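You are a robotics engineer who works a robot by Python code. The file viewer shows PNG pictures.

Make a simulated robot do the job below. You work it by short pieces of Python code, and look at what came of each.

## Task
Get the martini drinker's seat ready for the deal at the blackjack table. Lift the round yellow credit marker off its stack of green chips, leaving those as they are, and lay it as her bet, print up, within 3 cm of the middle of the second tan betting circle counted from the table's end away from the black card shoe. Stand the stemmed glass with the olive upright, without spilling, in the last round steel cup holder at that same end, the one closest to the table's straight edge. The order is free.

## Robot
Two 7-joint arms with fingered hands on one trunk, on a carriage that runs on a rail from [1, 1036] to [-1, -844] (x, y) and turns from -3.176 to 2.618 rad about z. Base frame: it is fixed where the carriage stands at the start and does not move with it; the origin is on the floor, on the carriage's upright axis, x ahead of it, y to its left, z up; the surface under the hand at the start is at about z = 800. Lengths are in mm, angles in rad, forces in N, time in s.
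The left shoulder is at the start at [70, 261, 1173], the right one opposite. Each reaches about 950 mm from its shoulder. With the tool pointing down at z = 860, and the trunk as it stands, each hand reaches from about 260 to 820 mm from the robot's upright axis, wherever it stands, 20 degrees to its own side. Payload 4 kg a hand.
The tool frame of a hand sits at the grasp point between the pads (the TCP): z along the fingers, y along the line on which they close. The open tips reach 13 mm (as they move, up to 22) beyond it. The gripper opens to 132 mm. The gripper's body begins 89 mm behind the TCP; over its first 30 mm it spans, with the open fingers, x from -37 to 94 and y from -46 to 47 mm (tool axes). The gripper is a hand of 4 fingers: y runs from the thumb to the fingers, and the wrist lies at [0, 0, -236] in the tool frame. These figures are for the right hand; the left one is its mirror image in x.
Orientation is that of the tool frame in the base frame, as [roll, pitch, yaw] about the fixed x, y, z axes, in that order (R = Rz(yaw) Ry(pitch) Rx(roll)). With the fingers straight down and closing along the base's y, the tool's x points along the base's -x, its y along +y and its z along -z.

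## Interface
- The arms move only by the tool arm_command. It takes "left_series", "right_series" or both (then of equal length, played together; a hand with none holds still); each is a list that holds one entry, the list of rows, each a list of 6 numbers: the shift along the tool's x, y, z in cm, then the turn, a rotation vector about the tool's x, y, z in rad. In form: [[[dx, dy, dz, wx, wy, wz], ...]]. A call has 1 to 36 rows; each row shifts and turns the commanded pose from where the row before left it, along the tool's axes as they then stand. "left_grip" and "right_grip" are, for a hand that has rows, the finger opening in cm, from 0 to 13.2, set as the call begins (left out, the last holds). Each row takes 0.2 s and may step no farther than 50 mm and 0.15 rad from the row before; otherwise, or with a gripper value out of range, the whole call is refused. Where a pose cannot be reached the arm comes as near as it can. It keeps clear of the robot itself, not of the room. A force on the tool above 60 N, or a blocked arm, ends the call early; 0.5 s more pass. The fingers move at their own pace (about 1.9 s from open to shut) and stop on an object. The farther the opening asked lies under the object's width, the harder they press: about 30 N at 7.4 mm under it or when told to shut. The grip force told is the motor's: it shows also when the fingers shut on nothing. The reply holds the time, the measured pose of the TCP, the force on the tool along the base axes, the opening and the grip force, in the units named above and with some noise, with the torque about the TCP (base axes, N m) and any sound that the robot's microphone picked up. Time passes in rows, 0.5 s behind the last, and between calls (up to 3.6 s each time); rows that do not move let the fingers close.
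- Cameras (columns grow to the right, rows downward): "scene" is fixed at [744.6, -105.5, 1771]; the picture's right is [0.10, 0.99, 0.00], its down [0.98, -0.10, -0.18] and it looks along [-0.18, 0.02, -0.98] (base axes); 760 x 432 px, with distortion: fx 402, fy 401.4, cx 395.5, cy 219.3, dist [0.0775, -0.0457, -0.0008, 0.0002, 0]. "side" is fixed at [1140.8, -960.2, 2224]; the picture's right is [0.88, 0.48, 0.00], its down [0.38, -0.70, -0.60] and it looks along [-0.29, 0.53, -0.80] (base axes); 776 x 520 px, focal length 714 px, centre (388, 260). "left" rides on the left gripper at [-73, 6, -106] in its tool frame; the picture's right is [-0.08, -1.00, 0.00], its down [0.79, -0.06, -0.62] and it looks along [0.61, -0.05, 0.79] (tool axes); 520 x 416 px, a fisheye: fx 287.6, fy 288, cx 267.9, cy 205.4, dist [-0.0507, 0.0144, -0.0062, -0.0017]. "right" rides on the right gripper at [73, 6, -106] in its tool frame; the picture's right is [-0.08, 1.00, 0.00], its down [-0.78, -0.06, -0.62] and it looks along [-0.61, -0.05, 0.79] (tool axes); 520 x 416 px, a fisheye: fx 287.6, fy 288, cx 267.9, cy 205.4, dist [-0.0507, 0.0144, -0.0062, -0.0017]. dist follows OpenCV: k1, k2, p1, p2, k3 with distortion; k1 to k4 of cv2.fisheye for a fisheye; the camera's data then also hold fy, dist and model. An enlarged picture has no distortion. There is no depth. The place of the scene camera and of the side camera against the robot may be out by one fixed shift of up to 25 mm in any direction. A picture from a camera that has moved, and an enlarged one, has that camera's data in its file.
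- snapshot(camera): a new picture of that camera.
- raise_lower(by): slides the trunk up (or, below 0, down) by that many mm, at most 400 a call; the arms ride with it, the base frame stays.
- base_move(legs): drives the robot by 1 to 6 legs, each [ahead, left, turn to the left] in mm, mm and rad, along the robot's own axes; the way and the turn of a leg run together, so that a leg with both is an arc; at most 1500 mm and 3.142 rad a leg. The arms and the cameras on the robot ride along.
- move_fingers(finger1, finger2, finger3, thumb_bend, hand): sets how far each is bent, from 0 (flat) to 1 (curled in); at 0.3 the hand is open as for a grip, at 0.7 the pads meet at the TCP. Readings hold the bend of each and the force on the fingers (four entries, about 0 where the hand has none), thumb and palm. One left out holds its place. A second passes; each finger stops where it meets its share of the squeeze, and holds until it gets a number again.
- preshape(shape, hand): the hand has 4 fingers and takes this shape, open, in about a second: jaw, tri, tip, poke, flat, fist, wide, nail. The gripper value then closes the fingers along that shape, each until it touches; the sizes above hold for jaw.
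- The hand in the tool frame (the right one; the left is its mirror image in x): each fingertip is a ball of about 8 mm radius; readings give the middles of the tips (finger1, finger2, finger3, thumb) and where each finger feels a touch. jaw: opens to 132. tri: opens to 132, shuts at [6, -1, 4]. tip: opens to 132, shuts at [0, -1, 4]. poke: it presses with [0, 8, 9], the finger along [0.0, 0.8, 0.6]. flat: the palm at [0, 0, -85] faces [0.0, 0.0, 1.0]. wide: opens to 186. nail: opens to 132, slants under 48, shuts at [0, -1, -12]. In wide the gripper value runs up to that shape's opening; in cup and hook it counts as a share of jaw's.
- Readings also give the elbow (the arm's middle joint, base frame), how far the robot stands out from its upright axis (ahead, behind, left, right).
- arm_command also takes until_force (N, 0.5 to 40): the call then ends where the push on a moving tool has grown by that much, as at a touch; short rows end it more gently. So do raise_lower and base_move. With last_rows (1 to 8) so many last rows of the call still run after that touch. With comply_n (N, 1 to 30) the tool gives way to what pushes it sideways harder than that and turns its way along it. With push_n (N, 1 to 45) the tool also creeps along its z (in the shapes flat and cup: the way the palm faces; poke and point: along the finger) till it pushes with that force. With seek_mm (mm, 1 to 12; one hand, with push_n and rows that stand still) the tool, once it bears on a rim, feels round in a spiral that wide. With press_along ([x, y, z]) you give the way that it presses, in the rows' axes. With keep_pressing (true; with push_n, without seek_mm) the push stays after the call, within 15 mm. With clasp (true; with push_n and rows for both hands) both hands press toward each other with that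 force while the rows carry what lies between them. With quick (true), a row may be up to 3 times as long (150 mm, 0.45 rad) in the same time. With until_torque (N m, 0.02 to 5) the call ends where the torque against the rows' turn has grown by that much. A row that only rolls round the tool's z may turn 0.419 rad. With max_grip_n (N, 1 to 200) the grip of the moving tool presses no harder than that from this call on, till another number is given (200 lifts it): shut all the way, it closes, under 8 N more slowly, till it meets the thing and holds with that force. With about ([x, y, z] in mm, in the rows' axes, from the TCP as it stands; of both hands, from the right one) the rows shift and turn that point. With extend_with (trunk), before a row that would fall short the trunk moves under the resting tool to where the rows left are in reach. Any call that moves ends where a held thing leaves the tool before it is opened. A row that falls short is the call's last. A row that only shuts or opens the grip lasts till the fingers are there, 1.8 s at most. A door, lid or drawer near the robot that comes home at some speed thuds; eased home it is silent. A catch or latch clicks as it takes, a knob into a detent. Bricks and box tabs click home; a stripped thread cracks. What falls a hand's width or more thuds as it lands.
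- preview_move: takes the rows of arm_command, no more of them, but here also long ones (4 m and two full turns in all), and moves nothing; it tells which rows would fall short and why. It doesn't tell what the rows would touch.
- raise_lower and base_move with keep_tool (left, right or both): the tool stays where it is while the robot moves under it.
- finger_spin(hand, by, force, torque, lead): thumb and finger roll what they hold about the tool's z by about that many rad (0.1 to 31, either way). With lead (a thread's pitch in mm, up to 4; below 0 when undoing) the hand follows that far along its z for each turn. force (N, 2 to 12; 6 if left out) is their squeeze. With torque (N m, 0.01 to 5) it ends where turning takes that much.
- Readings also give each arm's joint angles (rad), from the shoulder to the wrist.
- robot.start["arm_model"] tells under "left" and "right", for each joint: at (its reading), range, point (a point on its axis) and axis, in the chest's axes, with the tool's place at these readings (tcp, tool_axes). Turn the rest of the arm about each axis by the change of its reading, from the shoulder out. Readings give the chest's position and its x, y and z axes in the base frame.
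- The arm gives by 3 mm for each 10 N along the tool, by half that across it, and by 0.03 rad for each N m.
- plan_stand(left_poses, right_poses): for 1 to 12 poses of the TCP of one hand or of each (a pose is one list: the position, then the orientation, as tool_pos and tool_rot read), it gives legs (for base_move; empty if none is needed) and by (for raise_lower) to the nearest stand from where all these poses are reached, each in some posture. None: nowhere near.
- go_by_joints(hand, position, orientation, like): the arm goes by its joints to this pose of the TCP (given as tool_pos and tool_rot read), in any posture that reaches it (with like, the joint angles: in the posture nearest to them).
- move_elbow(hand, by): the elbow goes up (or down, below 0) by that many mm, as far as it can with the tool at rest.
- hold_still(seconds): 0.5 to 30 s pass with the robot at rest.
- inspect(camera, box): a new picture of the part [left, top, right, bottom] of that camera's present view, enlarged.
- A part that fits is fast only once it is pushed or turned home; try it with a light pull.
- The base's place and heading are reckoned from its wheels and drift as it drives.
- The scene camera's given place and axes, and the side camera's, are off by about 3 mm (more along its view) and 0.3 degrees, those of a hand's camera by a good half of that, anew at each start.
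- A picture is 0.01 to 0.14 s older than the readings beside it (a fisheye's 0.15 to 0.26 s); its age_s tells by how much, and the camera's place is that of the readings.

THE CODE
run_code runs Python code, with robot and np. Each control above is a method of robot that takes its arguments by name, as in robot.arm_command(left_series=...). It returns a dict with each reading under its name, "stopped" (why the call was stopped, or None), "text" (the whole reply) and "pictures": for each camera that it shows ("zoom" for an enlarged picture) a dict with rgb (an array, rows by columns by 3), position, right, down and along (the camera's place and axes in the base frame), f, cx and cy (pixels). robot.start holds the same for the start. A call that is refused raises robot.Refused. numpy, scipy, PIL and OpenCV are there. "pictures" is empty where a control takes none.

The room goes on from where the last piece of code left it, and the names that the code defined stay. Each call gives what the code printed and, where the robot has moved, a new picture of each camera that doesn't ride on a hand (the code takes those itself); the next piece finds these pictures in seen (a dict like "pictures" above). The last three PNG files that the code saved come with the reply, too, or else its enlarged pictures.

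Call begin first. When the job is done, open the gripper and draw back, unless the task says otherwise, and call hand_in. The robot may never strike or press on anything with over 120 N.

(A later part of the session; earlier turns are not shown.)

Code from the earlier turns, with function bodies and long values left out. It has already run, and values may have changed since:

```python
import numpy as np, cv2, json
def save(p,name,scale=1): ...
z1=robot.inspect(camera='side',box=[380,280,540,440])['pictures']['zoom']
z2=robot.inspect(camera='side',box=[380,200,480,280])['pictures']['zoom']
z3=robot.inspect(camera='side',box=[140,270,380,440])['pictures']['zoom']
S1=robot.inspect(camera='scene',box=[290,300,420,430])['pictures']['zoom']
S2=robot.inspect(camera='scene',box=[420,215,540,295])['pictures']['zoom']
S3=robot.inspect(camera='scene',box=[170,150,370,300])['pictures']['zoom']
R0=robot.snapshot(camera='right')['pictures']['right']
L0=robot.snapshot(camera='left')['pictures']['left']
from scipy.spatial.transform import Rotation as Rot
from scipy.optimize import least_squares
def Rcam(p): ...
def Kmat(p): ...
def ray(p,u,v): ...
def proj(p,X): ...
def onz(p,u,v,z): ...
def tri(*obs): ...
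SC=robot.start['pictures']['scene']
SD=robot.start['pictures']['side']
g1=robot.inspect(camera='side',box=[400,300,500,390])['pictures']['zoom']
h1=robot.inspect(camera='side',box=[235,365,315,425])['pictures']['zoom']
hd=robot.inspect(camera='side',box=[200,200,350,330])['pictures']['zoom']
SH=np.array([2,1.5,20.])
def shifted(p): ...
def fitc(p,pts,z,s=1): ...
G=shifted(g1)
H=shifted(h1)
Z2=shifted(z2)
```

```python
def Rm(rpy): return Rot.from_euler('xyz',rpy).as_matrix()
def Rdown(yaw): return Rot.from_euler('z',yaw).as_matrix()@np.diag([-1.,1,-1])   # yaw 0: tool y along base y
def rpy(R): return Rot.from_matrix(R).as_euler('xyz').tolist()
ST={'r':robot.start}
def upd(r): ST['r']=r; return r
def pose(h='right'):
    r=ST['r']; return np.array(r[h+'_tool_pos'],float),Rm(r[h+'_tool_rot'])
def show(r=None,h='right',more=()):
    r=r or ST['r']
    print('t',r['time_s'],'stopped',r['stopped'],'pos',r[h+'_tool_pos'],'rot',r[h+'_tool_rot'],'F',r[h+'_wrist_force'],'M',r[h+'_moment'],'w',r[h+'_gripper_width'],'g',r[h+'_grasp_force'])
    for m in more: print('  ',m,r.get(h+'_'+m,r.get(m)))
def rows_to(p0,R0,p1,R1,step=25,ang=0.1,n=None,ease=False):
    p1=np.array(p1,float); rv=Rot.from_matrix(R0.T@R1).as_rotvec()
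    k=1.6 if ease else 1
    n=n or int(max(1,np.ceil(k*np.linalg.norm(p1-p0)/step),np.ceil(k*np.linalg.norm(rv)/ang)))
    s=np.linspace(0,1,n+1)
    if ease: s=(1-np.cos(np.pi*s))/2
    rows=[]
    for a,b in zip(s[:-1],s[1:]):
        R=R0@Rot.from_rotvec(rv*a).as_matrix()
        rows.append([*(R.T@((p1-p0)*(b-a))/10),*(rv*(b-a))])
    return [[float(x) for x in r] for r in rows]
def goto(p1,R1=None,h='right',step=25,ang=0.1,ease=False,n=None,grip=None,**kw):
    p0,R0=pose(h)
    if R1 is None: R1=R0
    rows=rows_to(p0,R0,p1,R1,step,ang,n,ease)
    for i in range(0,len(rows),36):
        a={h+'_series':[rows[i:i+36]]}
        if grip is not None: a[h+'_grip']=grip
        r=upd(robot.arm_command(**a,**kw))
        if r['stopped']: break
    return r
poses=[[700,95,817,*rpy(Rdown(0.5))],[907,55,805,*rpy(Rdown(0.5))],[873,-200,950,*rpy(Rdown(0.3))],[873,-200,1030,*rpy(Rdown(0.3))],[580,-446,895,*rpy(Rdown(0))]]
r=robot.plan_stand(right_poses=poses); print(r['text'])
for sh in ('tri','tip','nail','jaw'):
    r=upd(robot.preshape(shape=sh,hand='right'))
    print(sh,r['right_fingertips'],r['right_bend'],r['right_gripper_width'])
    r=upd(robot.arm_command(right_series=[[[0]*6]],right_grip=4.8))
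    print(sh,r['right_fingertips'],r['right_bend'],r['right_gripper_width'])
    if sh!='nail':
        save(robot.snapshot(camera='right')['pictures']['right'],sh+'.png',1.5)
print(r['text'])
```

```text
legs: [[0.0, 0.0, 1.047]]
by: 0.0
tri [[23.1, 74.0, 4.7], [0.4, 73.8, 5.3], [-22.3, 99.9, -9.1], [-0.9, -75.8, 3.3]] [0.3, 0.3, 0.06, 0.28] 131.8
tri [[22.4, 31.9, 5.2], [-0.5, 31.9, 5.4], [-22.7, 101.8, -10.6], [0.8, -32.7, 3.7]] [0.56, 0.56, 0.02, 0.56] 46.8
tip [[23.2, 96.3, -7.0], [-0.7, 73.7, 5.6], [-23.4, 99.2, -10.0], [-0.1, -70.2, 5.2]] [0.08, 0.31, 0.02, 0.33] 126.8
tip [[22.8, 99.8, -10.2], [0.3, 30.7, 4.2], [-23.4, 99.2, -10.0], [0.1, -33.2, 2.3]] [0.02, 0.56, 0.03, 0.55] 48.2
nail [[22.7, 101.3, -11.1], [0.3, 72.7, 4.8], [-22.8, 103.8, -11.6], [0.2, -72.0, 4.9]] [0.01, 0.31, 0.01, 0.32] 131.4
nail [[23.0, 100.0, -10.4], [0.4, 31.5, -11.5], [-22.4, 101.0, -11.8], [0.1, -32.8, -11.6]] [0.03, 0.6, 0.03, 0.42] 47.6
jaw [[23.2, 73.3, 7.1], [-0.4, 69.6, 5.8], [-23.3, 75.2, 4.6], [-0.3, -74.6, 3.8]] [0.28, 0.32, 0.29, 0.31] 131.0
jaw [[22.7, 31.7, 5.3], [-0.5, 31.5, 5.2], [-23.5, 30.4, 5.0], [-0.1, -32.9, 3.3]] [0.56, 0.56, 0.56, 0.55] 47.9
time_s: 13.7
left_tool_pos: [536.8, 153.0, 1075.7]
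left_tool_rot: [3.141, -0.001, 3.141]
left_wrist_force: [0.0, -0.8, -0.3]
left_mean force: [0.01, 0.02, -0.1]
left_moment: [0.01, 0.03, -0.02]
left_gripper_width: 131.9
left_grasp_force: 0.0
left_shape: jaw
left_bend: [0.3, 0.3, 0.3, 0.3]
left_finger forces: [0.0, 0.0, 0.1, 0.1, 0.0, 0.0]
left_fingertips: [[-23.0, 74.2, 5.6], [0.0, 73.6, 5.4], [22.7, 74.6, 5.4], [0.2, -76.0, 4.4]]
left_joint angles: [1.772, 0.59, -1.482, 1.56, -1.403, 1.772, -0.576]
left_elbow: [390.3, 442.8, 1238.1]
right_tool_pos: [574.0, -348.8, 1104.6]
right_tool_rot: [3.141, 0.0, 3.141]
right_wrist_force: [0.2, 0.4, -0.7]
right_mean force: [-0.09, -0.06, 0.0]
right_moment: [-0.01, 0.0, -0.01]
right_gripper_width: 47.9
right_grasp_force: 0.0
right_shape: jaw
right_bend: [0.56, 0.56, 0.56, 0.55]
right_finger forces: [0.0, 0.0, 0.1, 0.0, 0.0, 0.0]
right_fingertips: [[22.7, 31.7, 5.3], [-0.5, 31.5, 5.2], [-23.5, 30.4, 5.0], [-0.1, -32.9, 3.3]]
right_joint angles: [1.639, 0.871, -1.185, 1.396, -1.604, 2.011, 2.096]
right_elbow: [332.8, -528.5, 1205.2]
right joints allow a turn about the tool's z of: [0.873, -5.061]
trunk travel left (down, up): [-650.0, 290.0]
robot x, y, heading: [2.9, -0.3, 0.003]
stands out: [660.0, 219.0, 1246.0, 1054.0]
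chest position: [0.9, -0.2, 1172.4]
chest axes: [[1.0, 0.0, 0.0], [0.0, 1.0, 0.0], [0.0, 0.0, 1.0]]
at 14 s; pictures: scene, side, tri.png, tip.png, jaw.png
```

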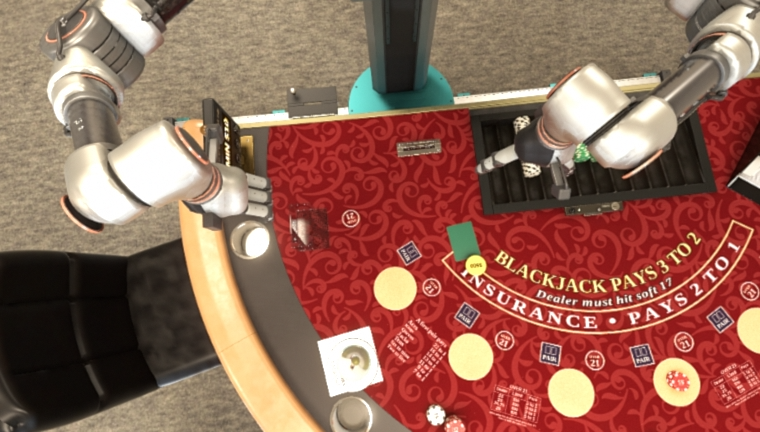

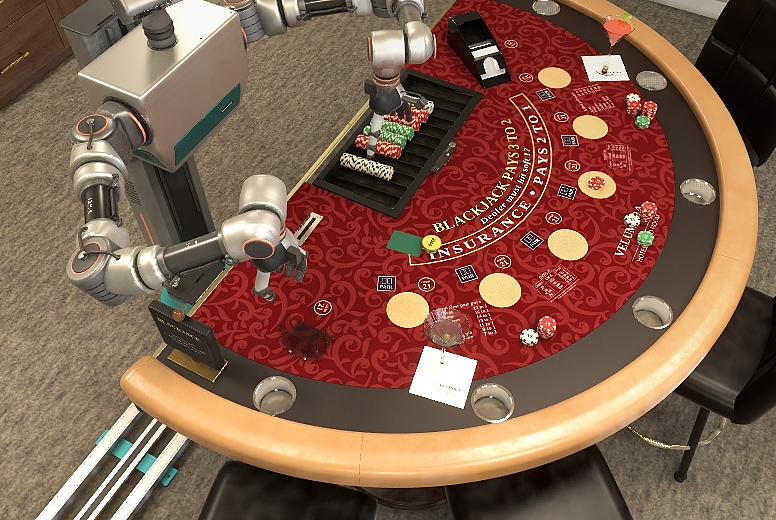

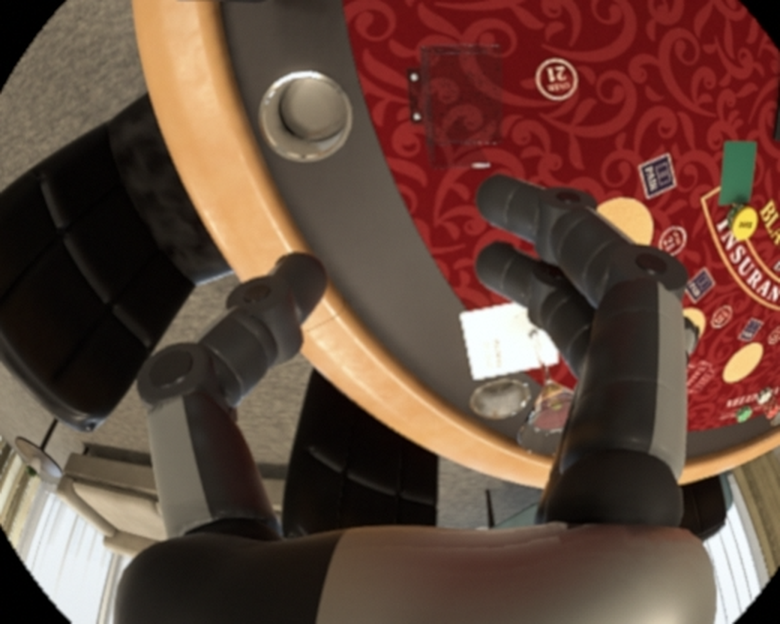

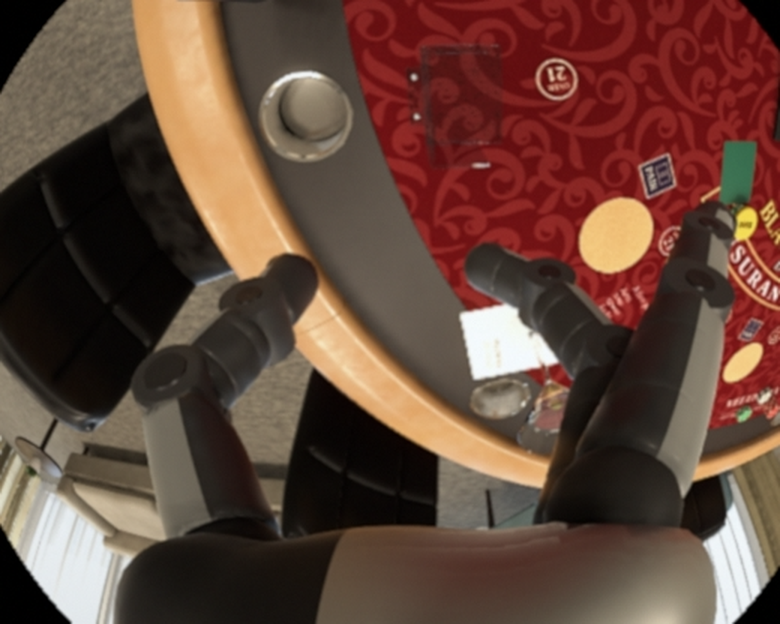

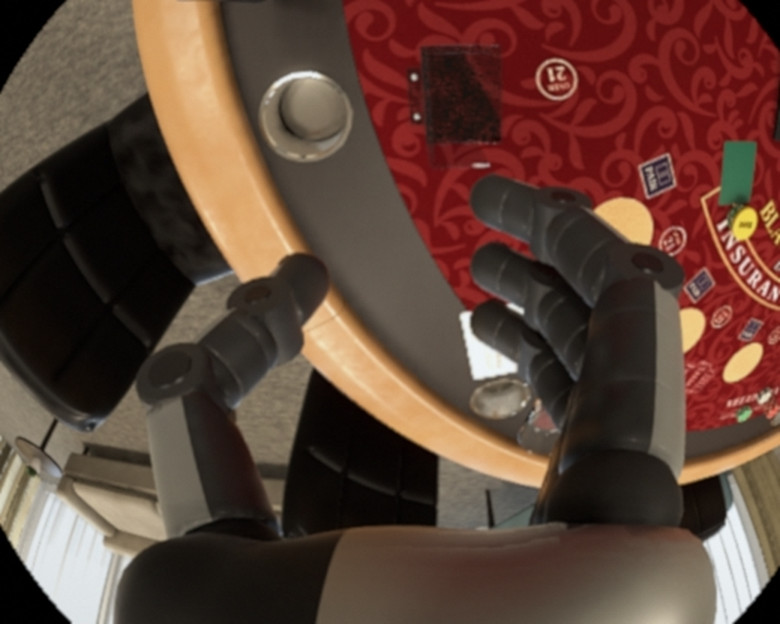

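```python
def snap(c='right'):
    r=robot.snapshot(camera=c); return r['pictures'][c]
def intool(p,h='right'):
    t,R=pose(h); q=dict(p); q['position']=R.T@(np.array(p['position'])-t)
    for k in('right','down','along'): q[k]=R.T@np.array(p[k])
    return q
def onx(p,u,v,x):
    o,d=ray(p,u,v); return (o+d*(x-o[0])/d[0]).round(1)
T0=intool(R0); print(T0['position'],T0['right'],T0['down'],T0['along'])
print('open thumb',onx(T0,217/2,497/2,11),onx(T0,222/2,403/2,10),'tip',proj(T0,[0,-75.5,4])*2)
print('open f1',onx(T0,905/2,362/2,34),onx(T0,878/2,277/2,33),'tip',proj(T0,[23,74,5])*2)
print('48 thumb',onx(T0,170/1.5,369/1.5,11),onx(T0,254/1.5,293/1.5,10),'tip',proj(T0,[0,-32.9,3.5])*1.5)
print('48 f1',onx(T0,647/1.5,263/1.5,34),onx(T0,565/1.5,195/1.5,33),'tip',proj(T0,[23,31.5,5])*1.5)
r=upd(robot.arm_command(right_series=[[[0]*6]],right_grip=9.9)); show(more=['fingertips','bend'])
P99=snap(); save(P99,'z1.png',2)
zz=robot.inspect(camera='right',box=[40,100,240,300])['pictures']['zoom']; save(zz,'z2.png',1.5)
zs=robot.inspect(camera='side',box=[225,230,335,330])['pictures']['zoom']; save(zs,'z3.png',1.5)
```

```text
[  74.604    6.519 -107.296] [-0.076  0.997  0.001] [-0.785 -0.059 -0.617] [-0.615 -0.048  0.787]
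open thumb [ 11.  -56.3 -45.6] [ 10.  -70.5 -14.8] tip [[248.81  391.011]]
open f1 [ 34.   56.2 -49.1] [ 33.   68.9 -18.9] tip [[839.791 270.895]]
48 thumb [ 11.  -54.6 -44.3] [ 10.  -40.1 -13.7] tip [[297.244 284.811]]
48 f1 [ 34.   50.1 -46. ] [ 33.   44.  -12.4] tip [[502.211 203.034]]
t 15.1 stopped None pos [574.0, -348.8, 1104.6] rot [3.141, 0.0, 3.141] F [-0.9, 0.7, -0.8] M [0.01, 0.0, 0.01] w 98.0 g 0.0
   fingertips [[22.6, 56.6, 5.3], [-0.5, 57.7, 5.8], [-22.5, 57.2, 4.9], [-0.2, -59.0, 4.7]]
   bend [0.4, 0.4, 0.4, 0.41]
at 15 s; pictures: scene, side, z1.png, z2.png, z3.png
```

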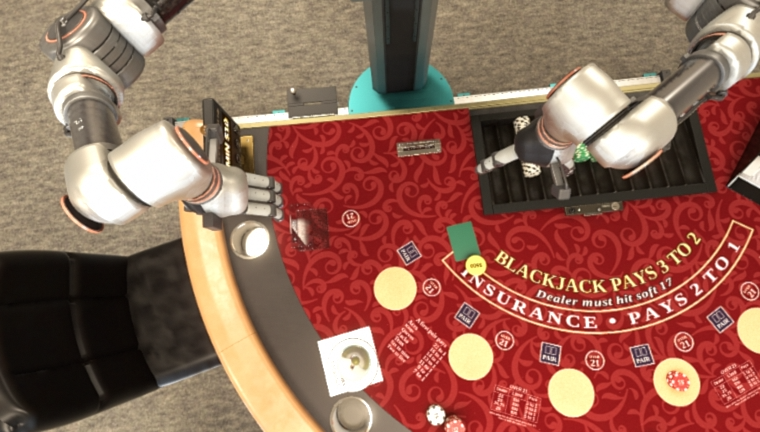

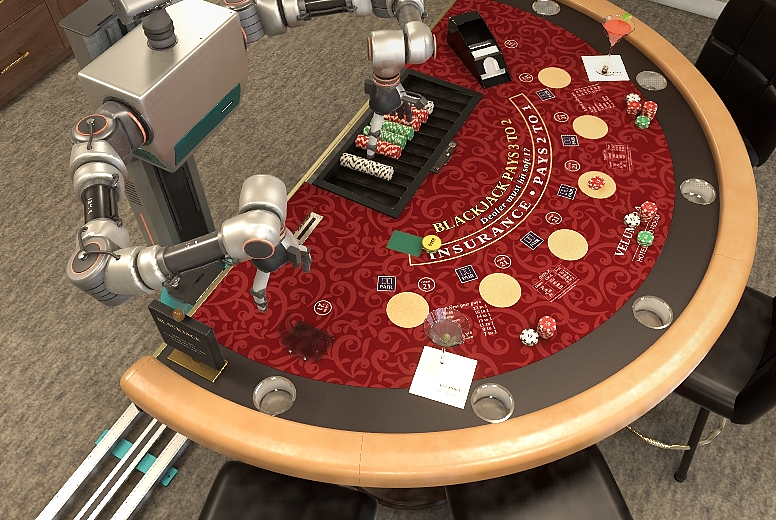

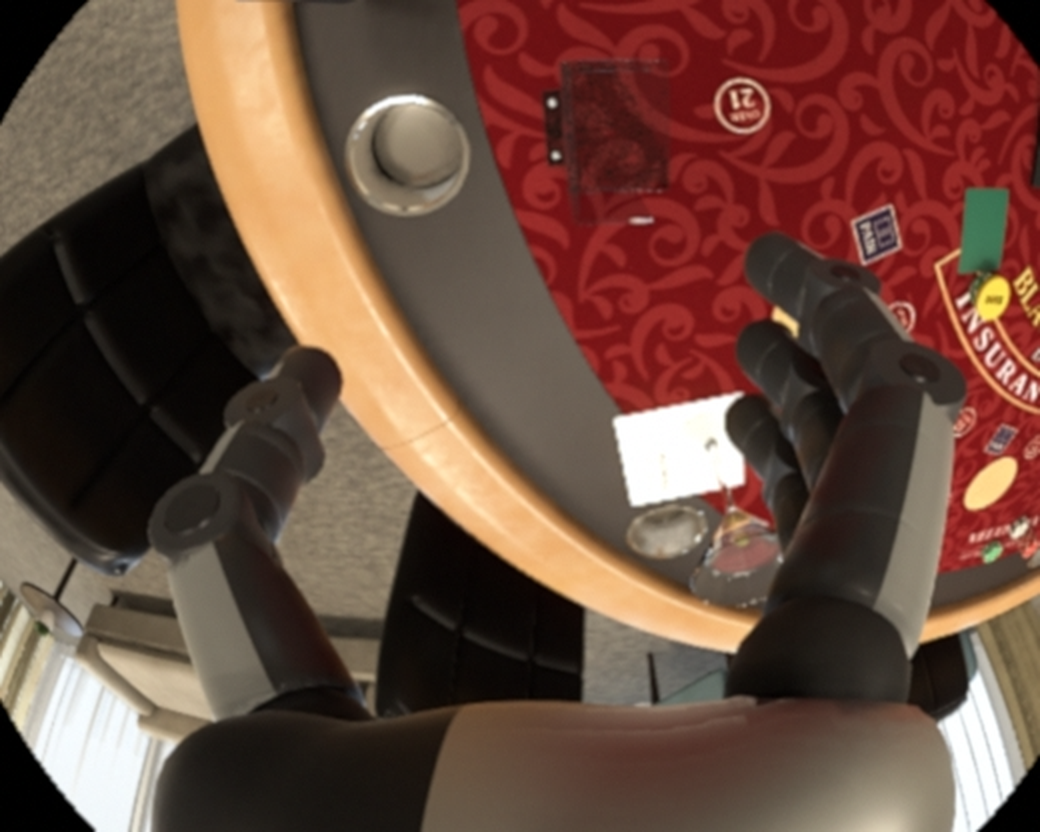

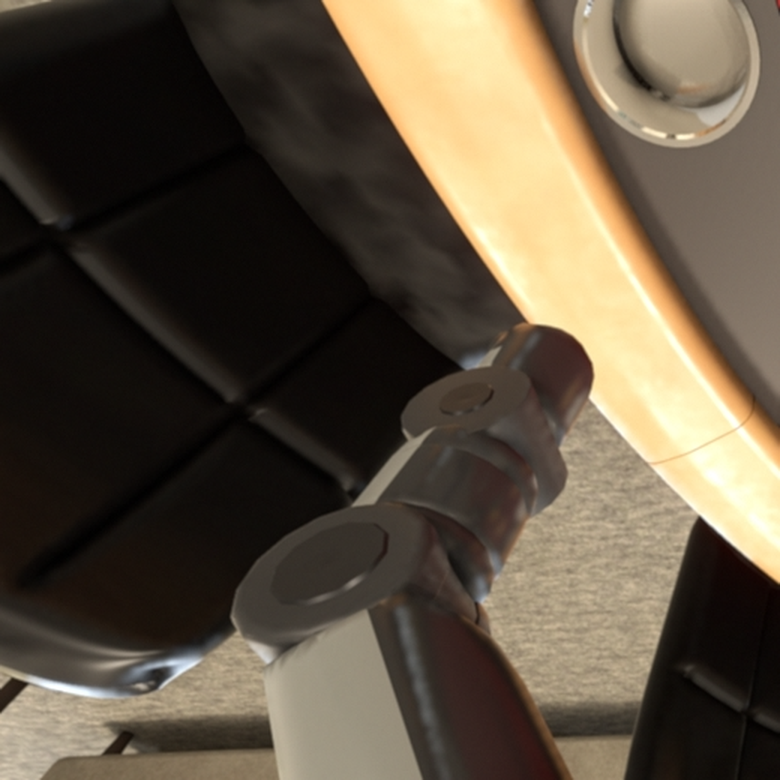

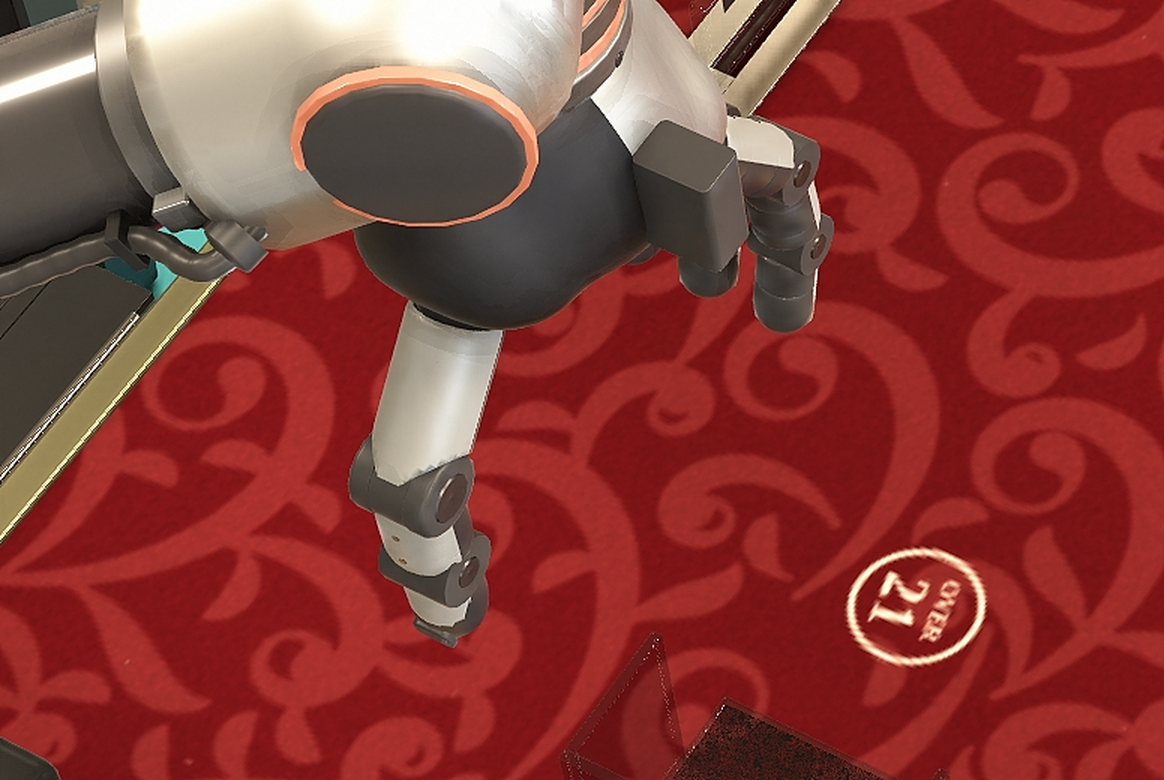

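```python
r=upd(robot.base_move(legs=[[0,50,0],[0,0,1.045]])); show(more=['robot x, y, heading','elbow','joint angles','chest position'])
print(r['text'])
```

```text
t 18.5 stopped None pos [587.5, 375.7, 1105.4] rot [-3.141, 0.0, -2.093] F [-0.3, -0.1, 0.2] M [0.0, 0.03, 0.01] w 98.1 g 0.0
   robot x, y, heading [-1.7, 53.6, 1.049]
   elbow [622.3, 72.4, 1205.7]
   joint angles [1.641, 0.871, -1.185, 1.395, -1.606, 2.011, 2.096]
   chest position [-0.8, 50.6, 1172.9]
time_s: 18.5
left_tool_pos: [134.1, 593.7, 1074.3]
left_tool_rot: [-3.141, 0.001, -2.092]
left_wrist_force: [0.9, 0.4, 0.3]
left_moment: [0.02, -0.04, 0.02]
left_gripper_width: 131.9
left_grasp_force: 0.0
left_shape: jaw
left_bend: [0.3, 0.3, 0.3, 0.3]
left_finger forces: [0.1, 0.1, 0.1, 0.0, 0.0, 0.1]
left_fingertips: [[-23.0, 74.2, 5.6], [0.0, 73.6, 5.4], [22.7, 74.6, 5.4], [0.2, -76.0, 4.4]]
left_joint angles: [1.772, 0.59, -1.482, 1.56, -1.403, 1.77, -0.576]
left_elbow: [-191.3, 609.3, 1240.7]
right_tool_pos: [587.5, 375.7, 1105.4]
right_tool_rot: [-3.141, 0.0, -2.093]
right_wrist_force: [-0.3, -0.1, 0.2]
right_moment: [0.0, 0.03, 0.01]
right_gripper_width: 98.1
right_grasp_force: 0.0
right_shape: jaw
right_bend: [0.4, 0.4, 0.4, 0.41]
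right_finger forces: [0.0, 0.0, 0.0, 0.0, 0.0, 0.0]
right_fingertips: [[22.6, 56.6, 5.3], [-0.5, 57.7, 5.8], [-22.5, 57.2, 4.9], [-0.2, -59.0, 4.7]]
right_joint angles: [1.641, 0.871, -1.185, 1.395, -1.606, 2.011, 2.096]
right_elbow: [622.3, 72.4, 1205.7]
trunk travel left (down, up): [-650.0, 290.0]
robot x, y, heading: [-1.7, 53.6, 1.049]
stands out: [1098.0, 1019.0, 699.0, 654.0]
chest position: [-0.8, 50.6, 1172.9]
chest axes: [[0.4979, 0.8672, -0.0001], [-0.8672, 0.4979, -0.0008], [-0.0006, 0.0005, 1.0]]
at 18 s; pictures: scene, side
```

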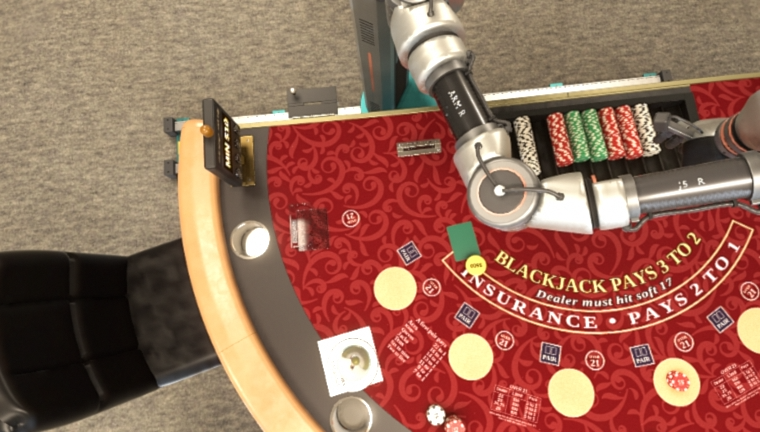

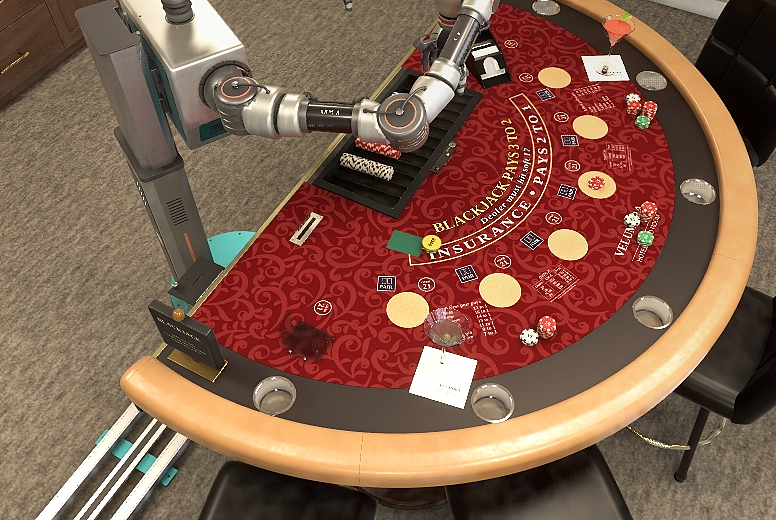

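```python
def prev(pts,h='right'):
    p0,R0_=pose(h); rows=[]
    for p1,R1 in pts:
        rows+=rows_to(p0,R0_,p1,R1,step=100,ang=0.4); p0,R0_=np.array(p1,float),R1
    r=robot.preview_move(**{h+'_series':[rows]}); print(len(rows),r['text'][:900]); return r
prev([([700,95,1050],Rdown(0.3)),([700,95,820],Rdown(0.3)),([907,55,860],Rdown(0.3)),([907,55,808],Rdown(0.3)),([907,55,1050],Rdown(0.3)),([873,-200,1050],Rdown(0)),([873,-200,955],Rdown(0)),([580,-446,1000],Rdown(-0.3)),([580,-446,900],Rdown(-0.3))])
goto([700,95,1060],Rdown(0.3),step=35,ease=True,grip=8.0); show(more=['elbow','joint angles','chest position'])
goto([700,95,930],Rdown(0.3),step=35,ease=True); show(more=['elbow','joint angles','chest position'])
A1=snap(); save(A1,'z1.png',2)
```

```text
23 right hand would fall short: row 22, 23 (row 22: joint 2, 6 at its end (1 is at the shoulder); short by 52.0 mm and 0.035 rad; another posture of the arm reaches the last pose; with extend_with the robot looks for a place from which the rows are in reach)
right fingertips at the last pose, as now bent (base frame): [[576.0, -386.0, 896.0], [598.0, -392.0, 896.0], [620.0, -400.0, 896.0], [564.0, -504.0, 897.0]]
t 22.2 stopped None pos [700.5, 93.9, 1061.0] rot [3.138, -0.001, -2.836] F [0.2, 0.1, 0.5] M [-0.02, 0.03, 0.0] w 79.4 g 0.1
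   elbow [588.1, -195.5, 1180.8]
   joint angles [1.765, 1.623, -1.4, 1.667, -1.541, 1.934, 2.365]
   chest position [-0.1, 50.6, 1172.3]
t 23.8 stopped None pos [699.3, 92.2, 929.0] rot [-3.136, 0.004, -2.845] F [-0.1, -1.0, 0.1] M [0.04, -0.01, 0.0] w 79.4 g 0.1
   elbow [579.8, -216.7, 1173.0]
   joint angles [1.55, 1.686, -1.567, 1.742, -1.578, 1.555, 2.379]
   chest position [-0.1, 50.7, 1172.4]
at 24 s; pictures: scene, side, z1.png
```

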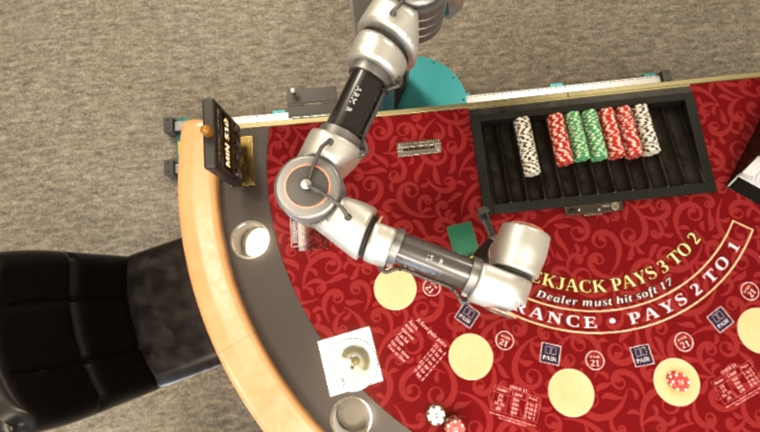

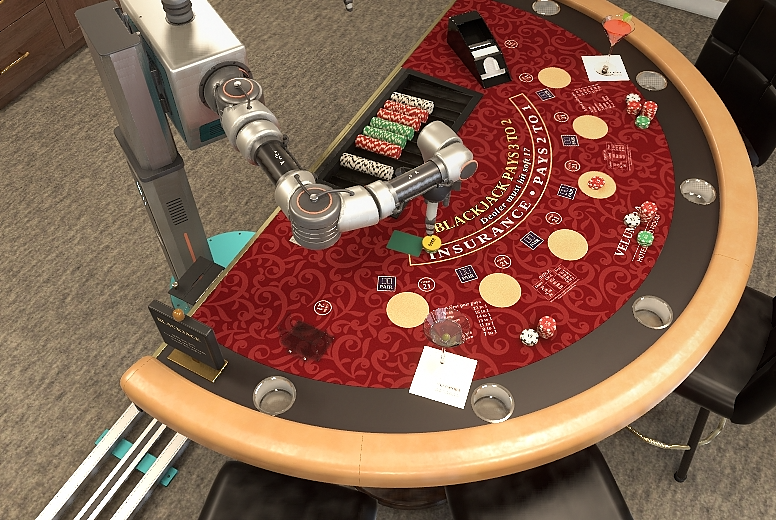

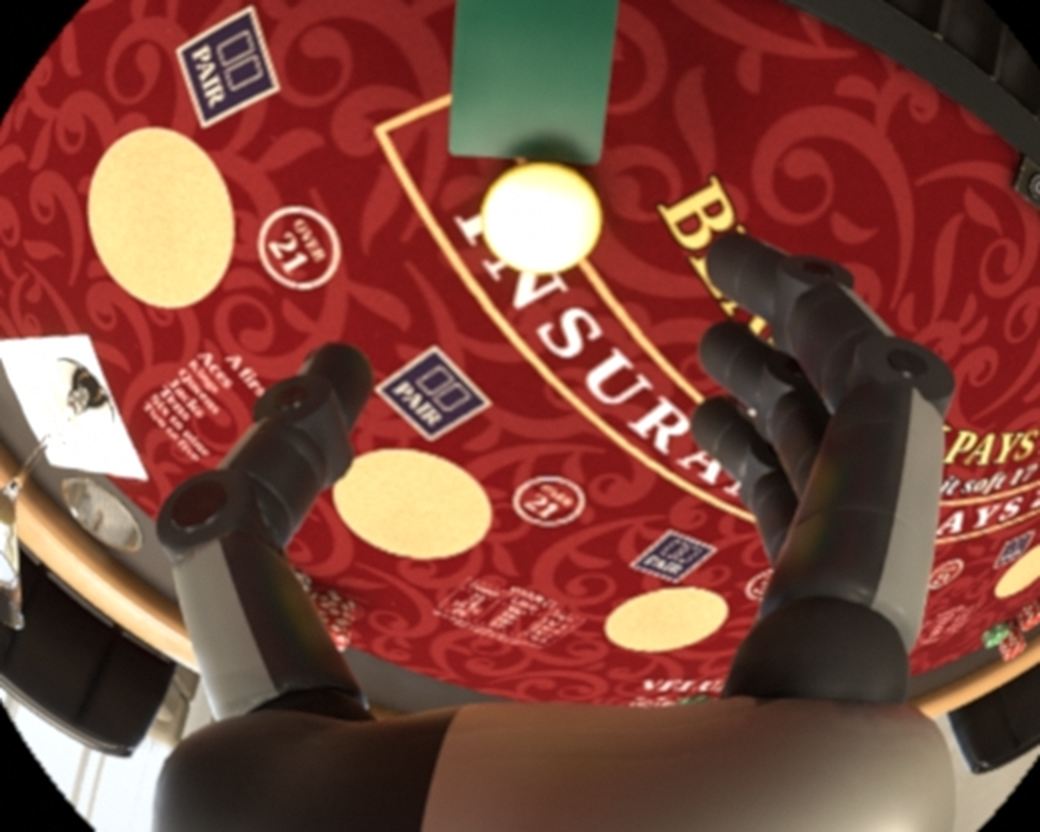

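```python
def zoom(box,c='right'):
    return robot.inspect(camera=c,box=[int(b) for b in box])['pictures']['zoom']
def zoom_at(X,half,c='right',ref=None):
    ref=ref or snap(c); u,v=proj(ref,X)[0]; Hh,W=ref['rgb'].shape[:2]
    return zoom([max(0,u-half),max(0,v-half),min(W,u+half),min(Hh,v+half)],c)
MK=np.array([699.7,94.8,820.3])
print(proj(A1,MK)*2, onz(A1,542/2,218/2,820.3))
print('circle2',onz(A1,413/2,503/2,800),'circle1',onz(A1,161/2,217/2,800))
B1=zoom_at(MK,50,ref=A1); save(B1,'z1.png',2)
print({a:b for a,b in B1.items() if a!='rgb'})
goto([640,76,860],Rdown(0.3),step=25,ease=True,grip=10.0); show(more=['elbow','joint angles','chest position'])
upd(robot.hold_still(seconds=0.5))
A2=snap(); save(A2,'z2.png',2)
B2=zoom_at(MK,45,ref=A2); save(B2,'z3.png',2)
```

```text
[[539.977 219.13 ]] [699.056  95.464 820.3  ]
circle2 [896.401  59.223 800.   ] circle1 [730.132 -91.972 800.   ]
{'position': array([ 626.9,   78. , 1035.5]), 'right': array([-0.218,  0.976, -0.005]), 'down': array([0.765, 0.174, 0.62 ]), 'along': array([ 0.606,  0.131, -0.785]), 'f': 1265.1, 'cx': 254.4, 'cy': 725.6, 'age_s': 0.259}
t 25.5 stopped None pos [640.6, 78.1, 861.5] rot [-3.138, -0.004, -2.846] F [-0.2, -0.2, -0.8] M [-0.01, 0.01, 0.0] w 99.5 g 0.1
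   elbow [564.5, -237.1, 1170.2]
   joint angles [1.445, 1.752, -1.665, 1.93, -1.627, 1.363, 2.506]
   chest position [-0.8, 51.1, 1166.6]
at 26 s; pictures: scene, side, z1.png, z2.png, z3.png
```

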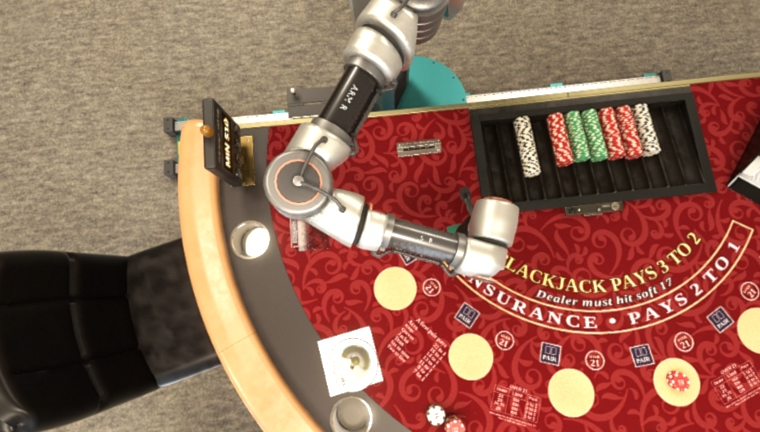

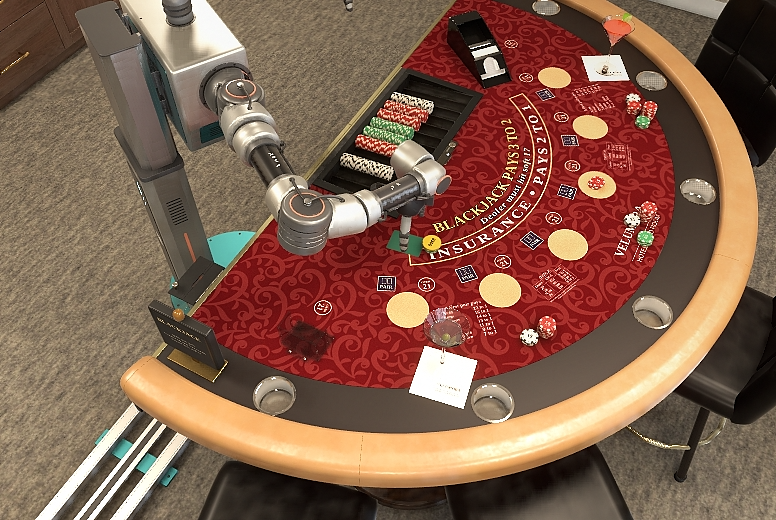

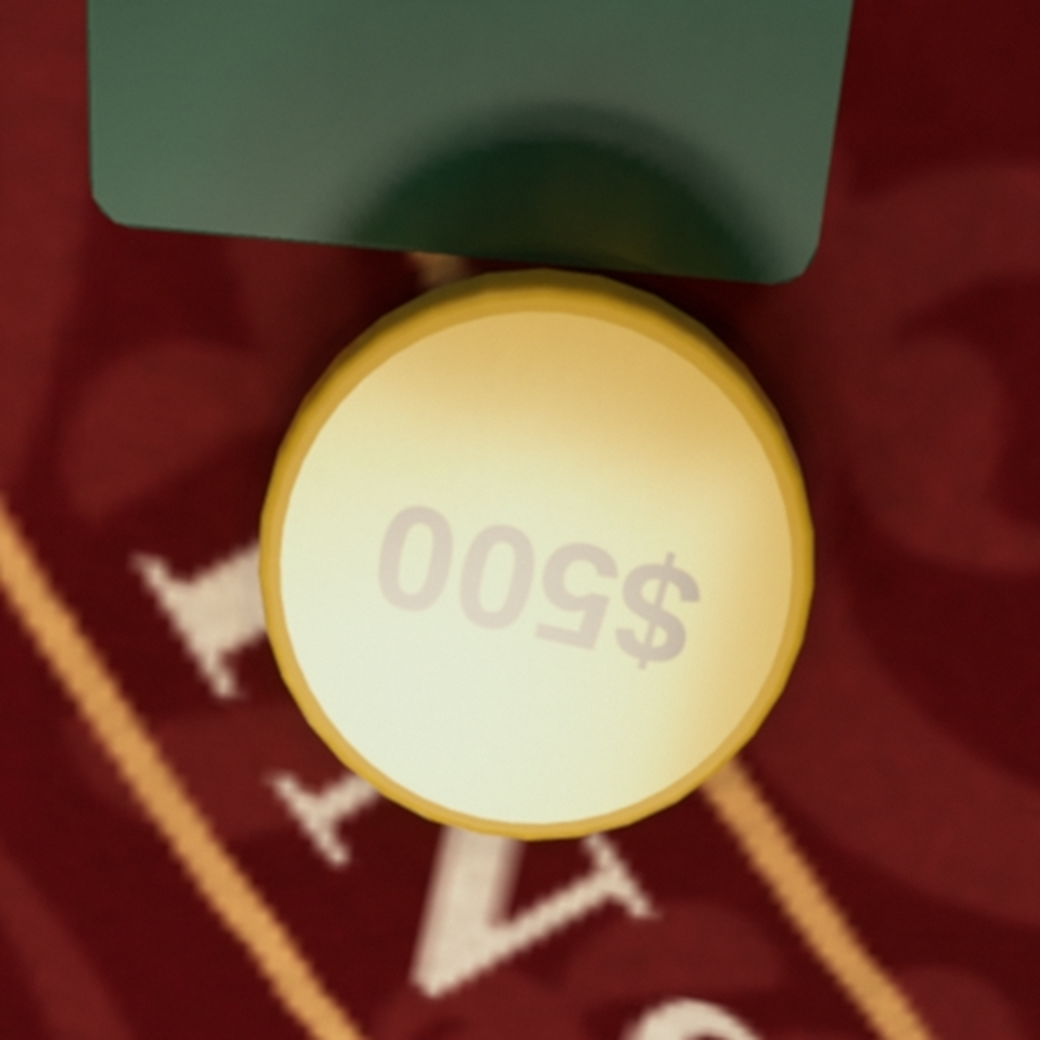

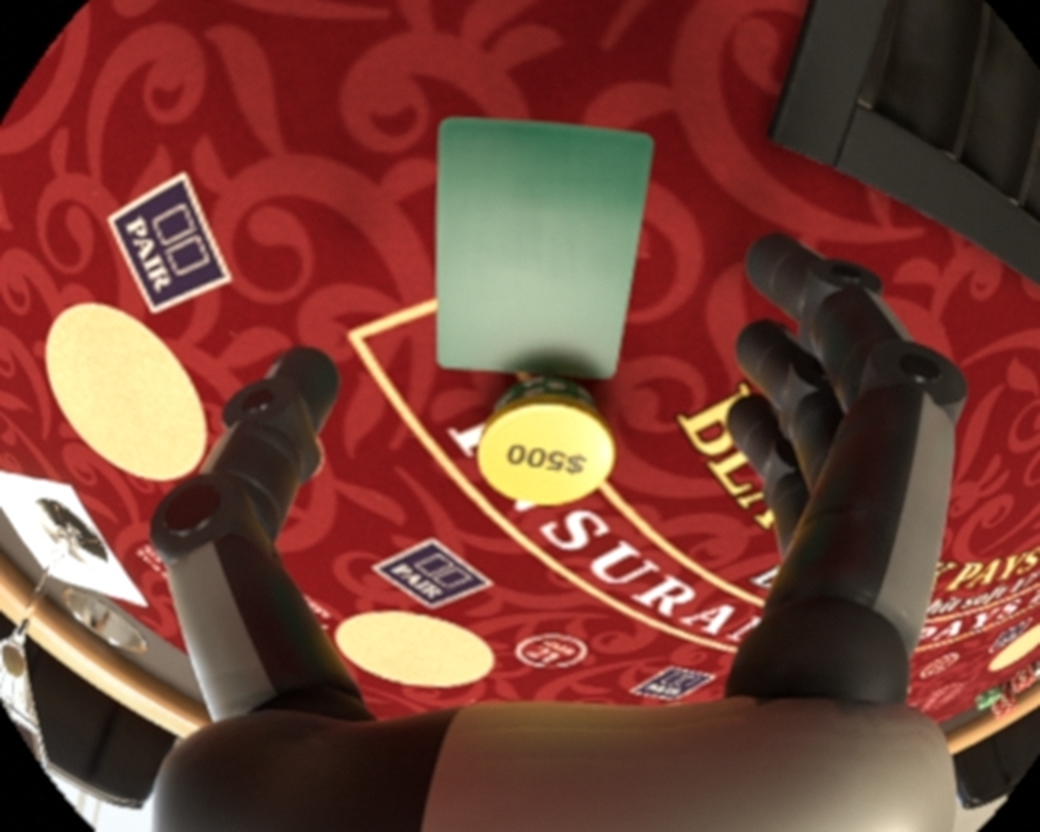

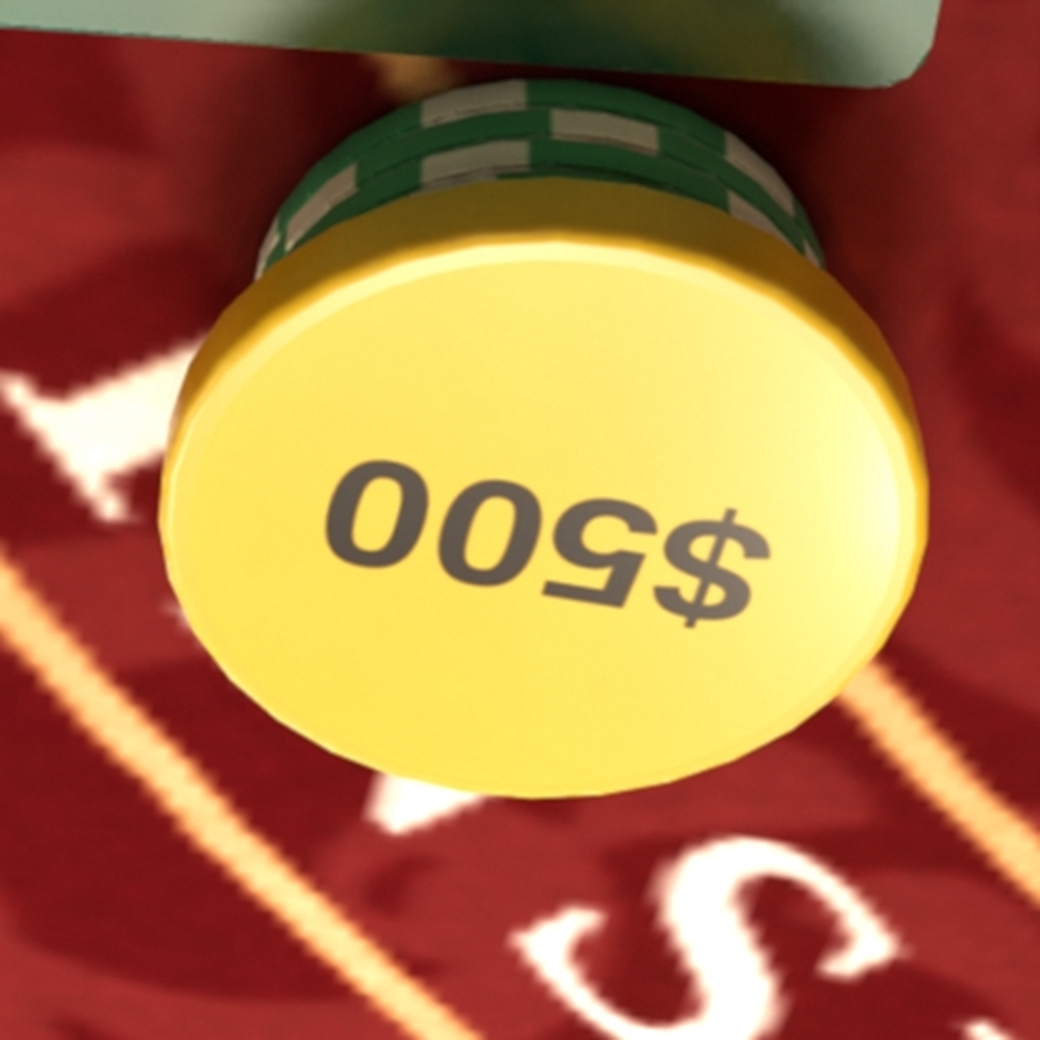

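```python
def fit3(p,pts,r,x0,s=1):
    # horizontal circle of known radius
    def f(a):
        P=np.array([onz(p,u/s,v/s,a[2])[:2] for u,v in pts]); return np.hypot(*(P-a[:2]).T)-r
    q=least_squares(f,x0); return q.x.round(1),np.abs(q.fun).max().round(2)
top=[(160,505),(185,612),(275,718),(400,780),(540,798),(690,776),(820,708),(905,605),(928,500),(550,230),(300,297),(800,295)]
print('top',fit3(B2,top,24.2,MK,2))
bot=[(550,177),(400,195),(290,250),(700,195),(830,270)]
for z in (811,812,813,814,815): print(z,fitc(B2,bot,z,2), np.hypot(*(onz(B2,275,88.5,z)[:2]-fit3(B2,top,24.2,MK,2)[0][:2])))
chip=[(550,79),(425,100),(320,160),(262,255),(680,105),(770,170),(815,240)]
print('chip bottom',fitc(B2,chip,800,2))
print('circle2',onz(A2,415/2,649/2,800),'circle1',onz(A2,126/2,391/2,800))
print('card',onz(A2,441/2,116/2,800),onz(A2,655/2,133/2,800), 'was', np.array([595.6,37.1,780.7])+SH,np.array([586.8,99.5,781.2])+SH)
print('corner',onz(A2,349/2,336/2,800),onz(shifted(S2),175,245,800))
```

```text
top (array([703.1,  96.9, 817.7]), np.float64(0.25))
811 (array([704.4,  97.3,  24.6]), np.float64(0.23)) 23.10399030944866
812 (array([703.5,  97.1,  24.5]), np.float64(0.23)) 23.835254957023754
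813 (array([702.6,  96.9,  24.3]), np.float64(0.22)) 24.566549195196103
814 (array([701.8,  96.7,  24.2]), np.float64(0.22)) 25.297870457809346
815 (array([700.9,  96.4,  24. ]), np.float64(0.22)) 26.029216467013715
chip bottom (array([699.5,  96. ,  19. ]), np.float64(0.11))
circle2 [896.031  58.654 800.   ] circle1 [726.042 -91.785 800.   ]
card [597.423  41.346 800.   ] [588.581 103.15  800.   ] was [597.6  38.6 800.7] [588.8 101.  801.2]
corner [678.391  20.006 800.   ] [677.295  17.047 800.   ]
at 26 s; pictures: none, as the robot has not moved
```

```python
def rest(s=0.5): return upd(robot.hold_still(seconds=s))
def rel(d,h='right',n=1,**kw):
    p0,R0_=pose(h); v=R0_.T@np.array(d,float)/10/n
    return upd(robot.arm_command(**{h+'_series':[[[*map(float,v),0,0,0]]*n]},**kw))
def settle(p,R,tol=0.6,it=3,h='right'):
    for i in range(it):
        rest(0.5); p0,R0_=pose(h)
        e=np.array(p)-p0; a=np.linalg.norm(Rot.from_matrix(R0_.T@R).as_rotvec())
        if np.linalg.norm(e)<tol and a<0.005: break
        goto(p,R,h=h,n=2)
    else: rest(0.5)
show()
goto([690,-10,860],Rdown(0.3),ease=True,grip=4.8); show()
goto([690,-10,825],Rdown(0.3),ease=True); settle([690,-10,825],Rdown(0.3)); show(more=['fingertips'])
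r=rel([0,0,-18],n=18,until_force=2); show(more=['fingertips','finger forces','mean force'])
print(r['text'][:300])
rest(0.5); show(more=['fingertips','finger forces','mean force'])
for i in range(3):
    rel([0,0,1]); rest(0.5); show(more=['fingertips','finger forces','mean force'])
```

```text
t 26.0 stopped None pos [640.7, 78.2, 861.5] rot [-3.138, -0.004, -2.846] F [1.1, 0.3, 0.0] M [0.0, 0.01, -0.04] w 99.5 g 0.0
t 27.8 stopped None pos [689.4, -10.8, 857.4] rot [3.136, -0.003, -2.844] F [0.2, -0.6, 0.0] M [0.0, -0.04, -0.01] w 47.6 g 0.0
t 32.8 stopped None pos [689.6, -10.2, 824.8] rot [-3.141, -0.006, -2.841] F [-0.6, -0.6, -0.3] M [-0.02, 0.02, -0.04] w 48.3 g 0.2
   fingertips [[23.1, 31.4, 4.8], [-0.2, 32.5, 4.9], [-22.8, 31.5, 5.1], [-0.3, -32.9, 3.2]]
t 35.6 stopped stopped in row 11 (right hand): the force on the tool changed by as much as was asked; the commanded pose now lies on the row's line, as far along as the tool got pos [689.0, -10.0, 814.2] rot [-3.141, -0.006, -2.841] F [-0.2, -0.5, 0.5] M [0.06, 0.0, 0.01] w 48.3 g 0.0
   fingertips [[23.1, 31.4, 4.8], [-0.2, 32.5, 4.9], [-22.8, 31.5, 5.1], [-0.3, -32.9, 3.2]]
   finger forces [0.1, 0.0, 0.2, 0.0, 0.0, 0.1]
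   mean force None
time_s: 35.6
left_tool_pos: [134.6, 592.8, 1074.1]
left_tool_rot: [3.141, -0.002, -2.093]
left_wrist_force: [-0.4, 0.2, 0.4]
left_moment: [-0.01, 0.02, -0.01]
left_gripper_width: 131.9
left_grasp_force: 0.1
left_shape: jaw
left_bend: [0.3, 0.3, 0.3, 0.3]
left_finger forces: [0.0, 0.1, 0.0, 0.0, 0.1,
t 36.1 stopped None pos [689.0, -9.0, 814.7] rot [-3.141, -0.006, -2.841] F [0.6, 0.8, 0.9] M [-0.02, 0.01, -0.02] w 48.3 g 0.1
   fingertips [[23.1, 31.4, 4.8], [-0.2, 32.5, 4.9], [-22.8, 31.5, 5.1], [-0.3, -32.9, 3.2]]
   finger forces [0.0, 0.0, 0.2, 0.1, 0.0, 0.1]
   mean force [-0.19, -0.44, 0.49]
t 37.8 stopped None pos [690.6, -10.3, 816.0] rot [-3.141, -0.006, -2.841] F [-0.6, 0.5, 0.8] M [0.01, -0.01, -0.02] w 48.3 g 0.0
   fingertips [[23.1, 31.4, 4.8], [-0.2, 32.5, 4.9], [-22.8, 31.5, 5.1], [-0.3, -32.9, 3.2]]
   finger forces [0.0, 0.0, 0.0, 0.1, 0.0, 0.0]
   mean force [0.21, 0.16, 0.04]
t 38.8 stopped None pos [689.4, -10.3, 817.5] rot [-3.141, -0.006, -2.841] F [0.7, -0.4, 0.6] M [-0.02, -0.01, -0.01] w 48.3 g 0.0
   fingertips [[23.1, 31.4, 4.8], [-0.2, 32.5, 4.9], [-22.8, 31.5, 5.1], [-0.3, -32.9, 3.2]]
   finger forces [0.0, 0.1, 0.0, 0.1, 0.0, 0.0]
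   mean force [0.24, 0.09, -0.08]
t 39.7 stopped None pos [690.6, -9.4, 818.1] rot [-3.141, -0.006, -2.841] F [-0.1, -0.1, 0.5] M [0.0, 0.01, -0.03] w 48.3 g 0.0
   fingertips [[23.1, 31.4, 4.8], [-0.2, 32.5, 4.9], [-22.8, 31.5, 5.1], [-0.3, -32.9, 3.2]]
   finger forces [0.0, 0.0, 0.0, 0.0, 0.0, 0.0]
   mean force [0.29, -0.16, -0.06]
at 40 s; pictures: scene, side
```

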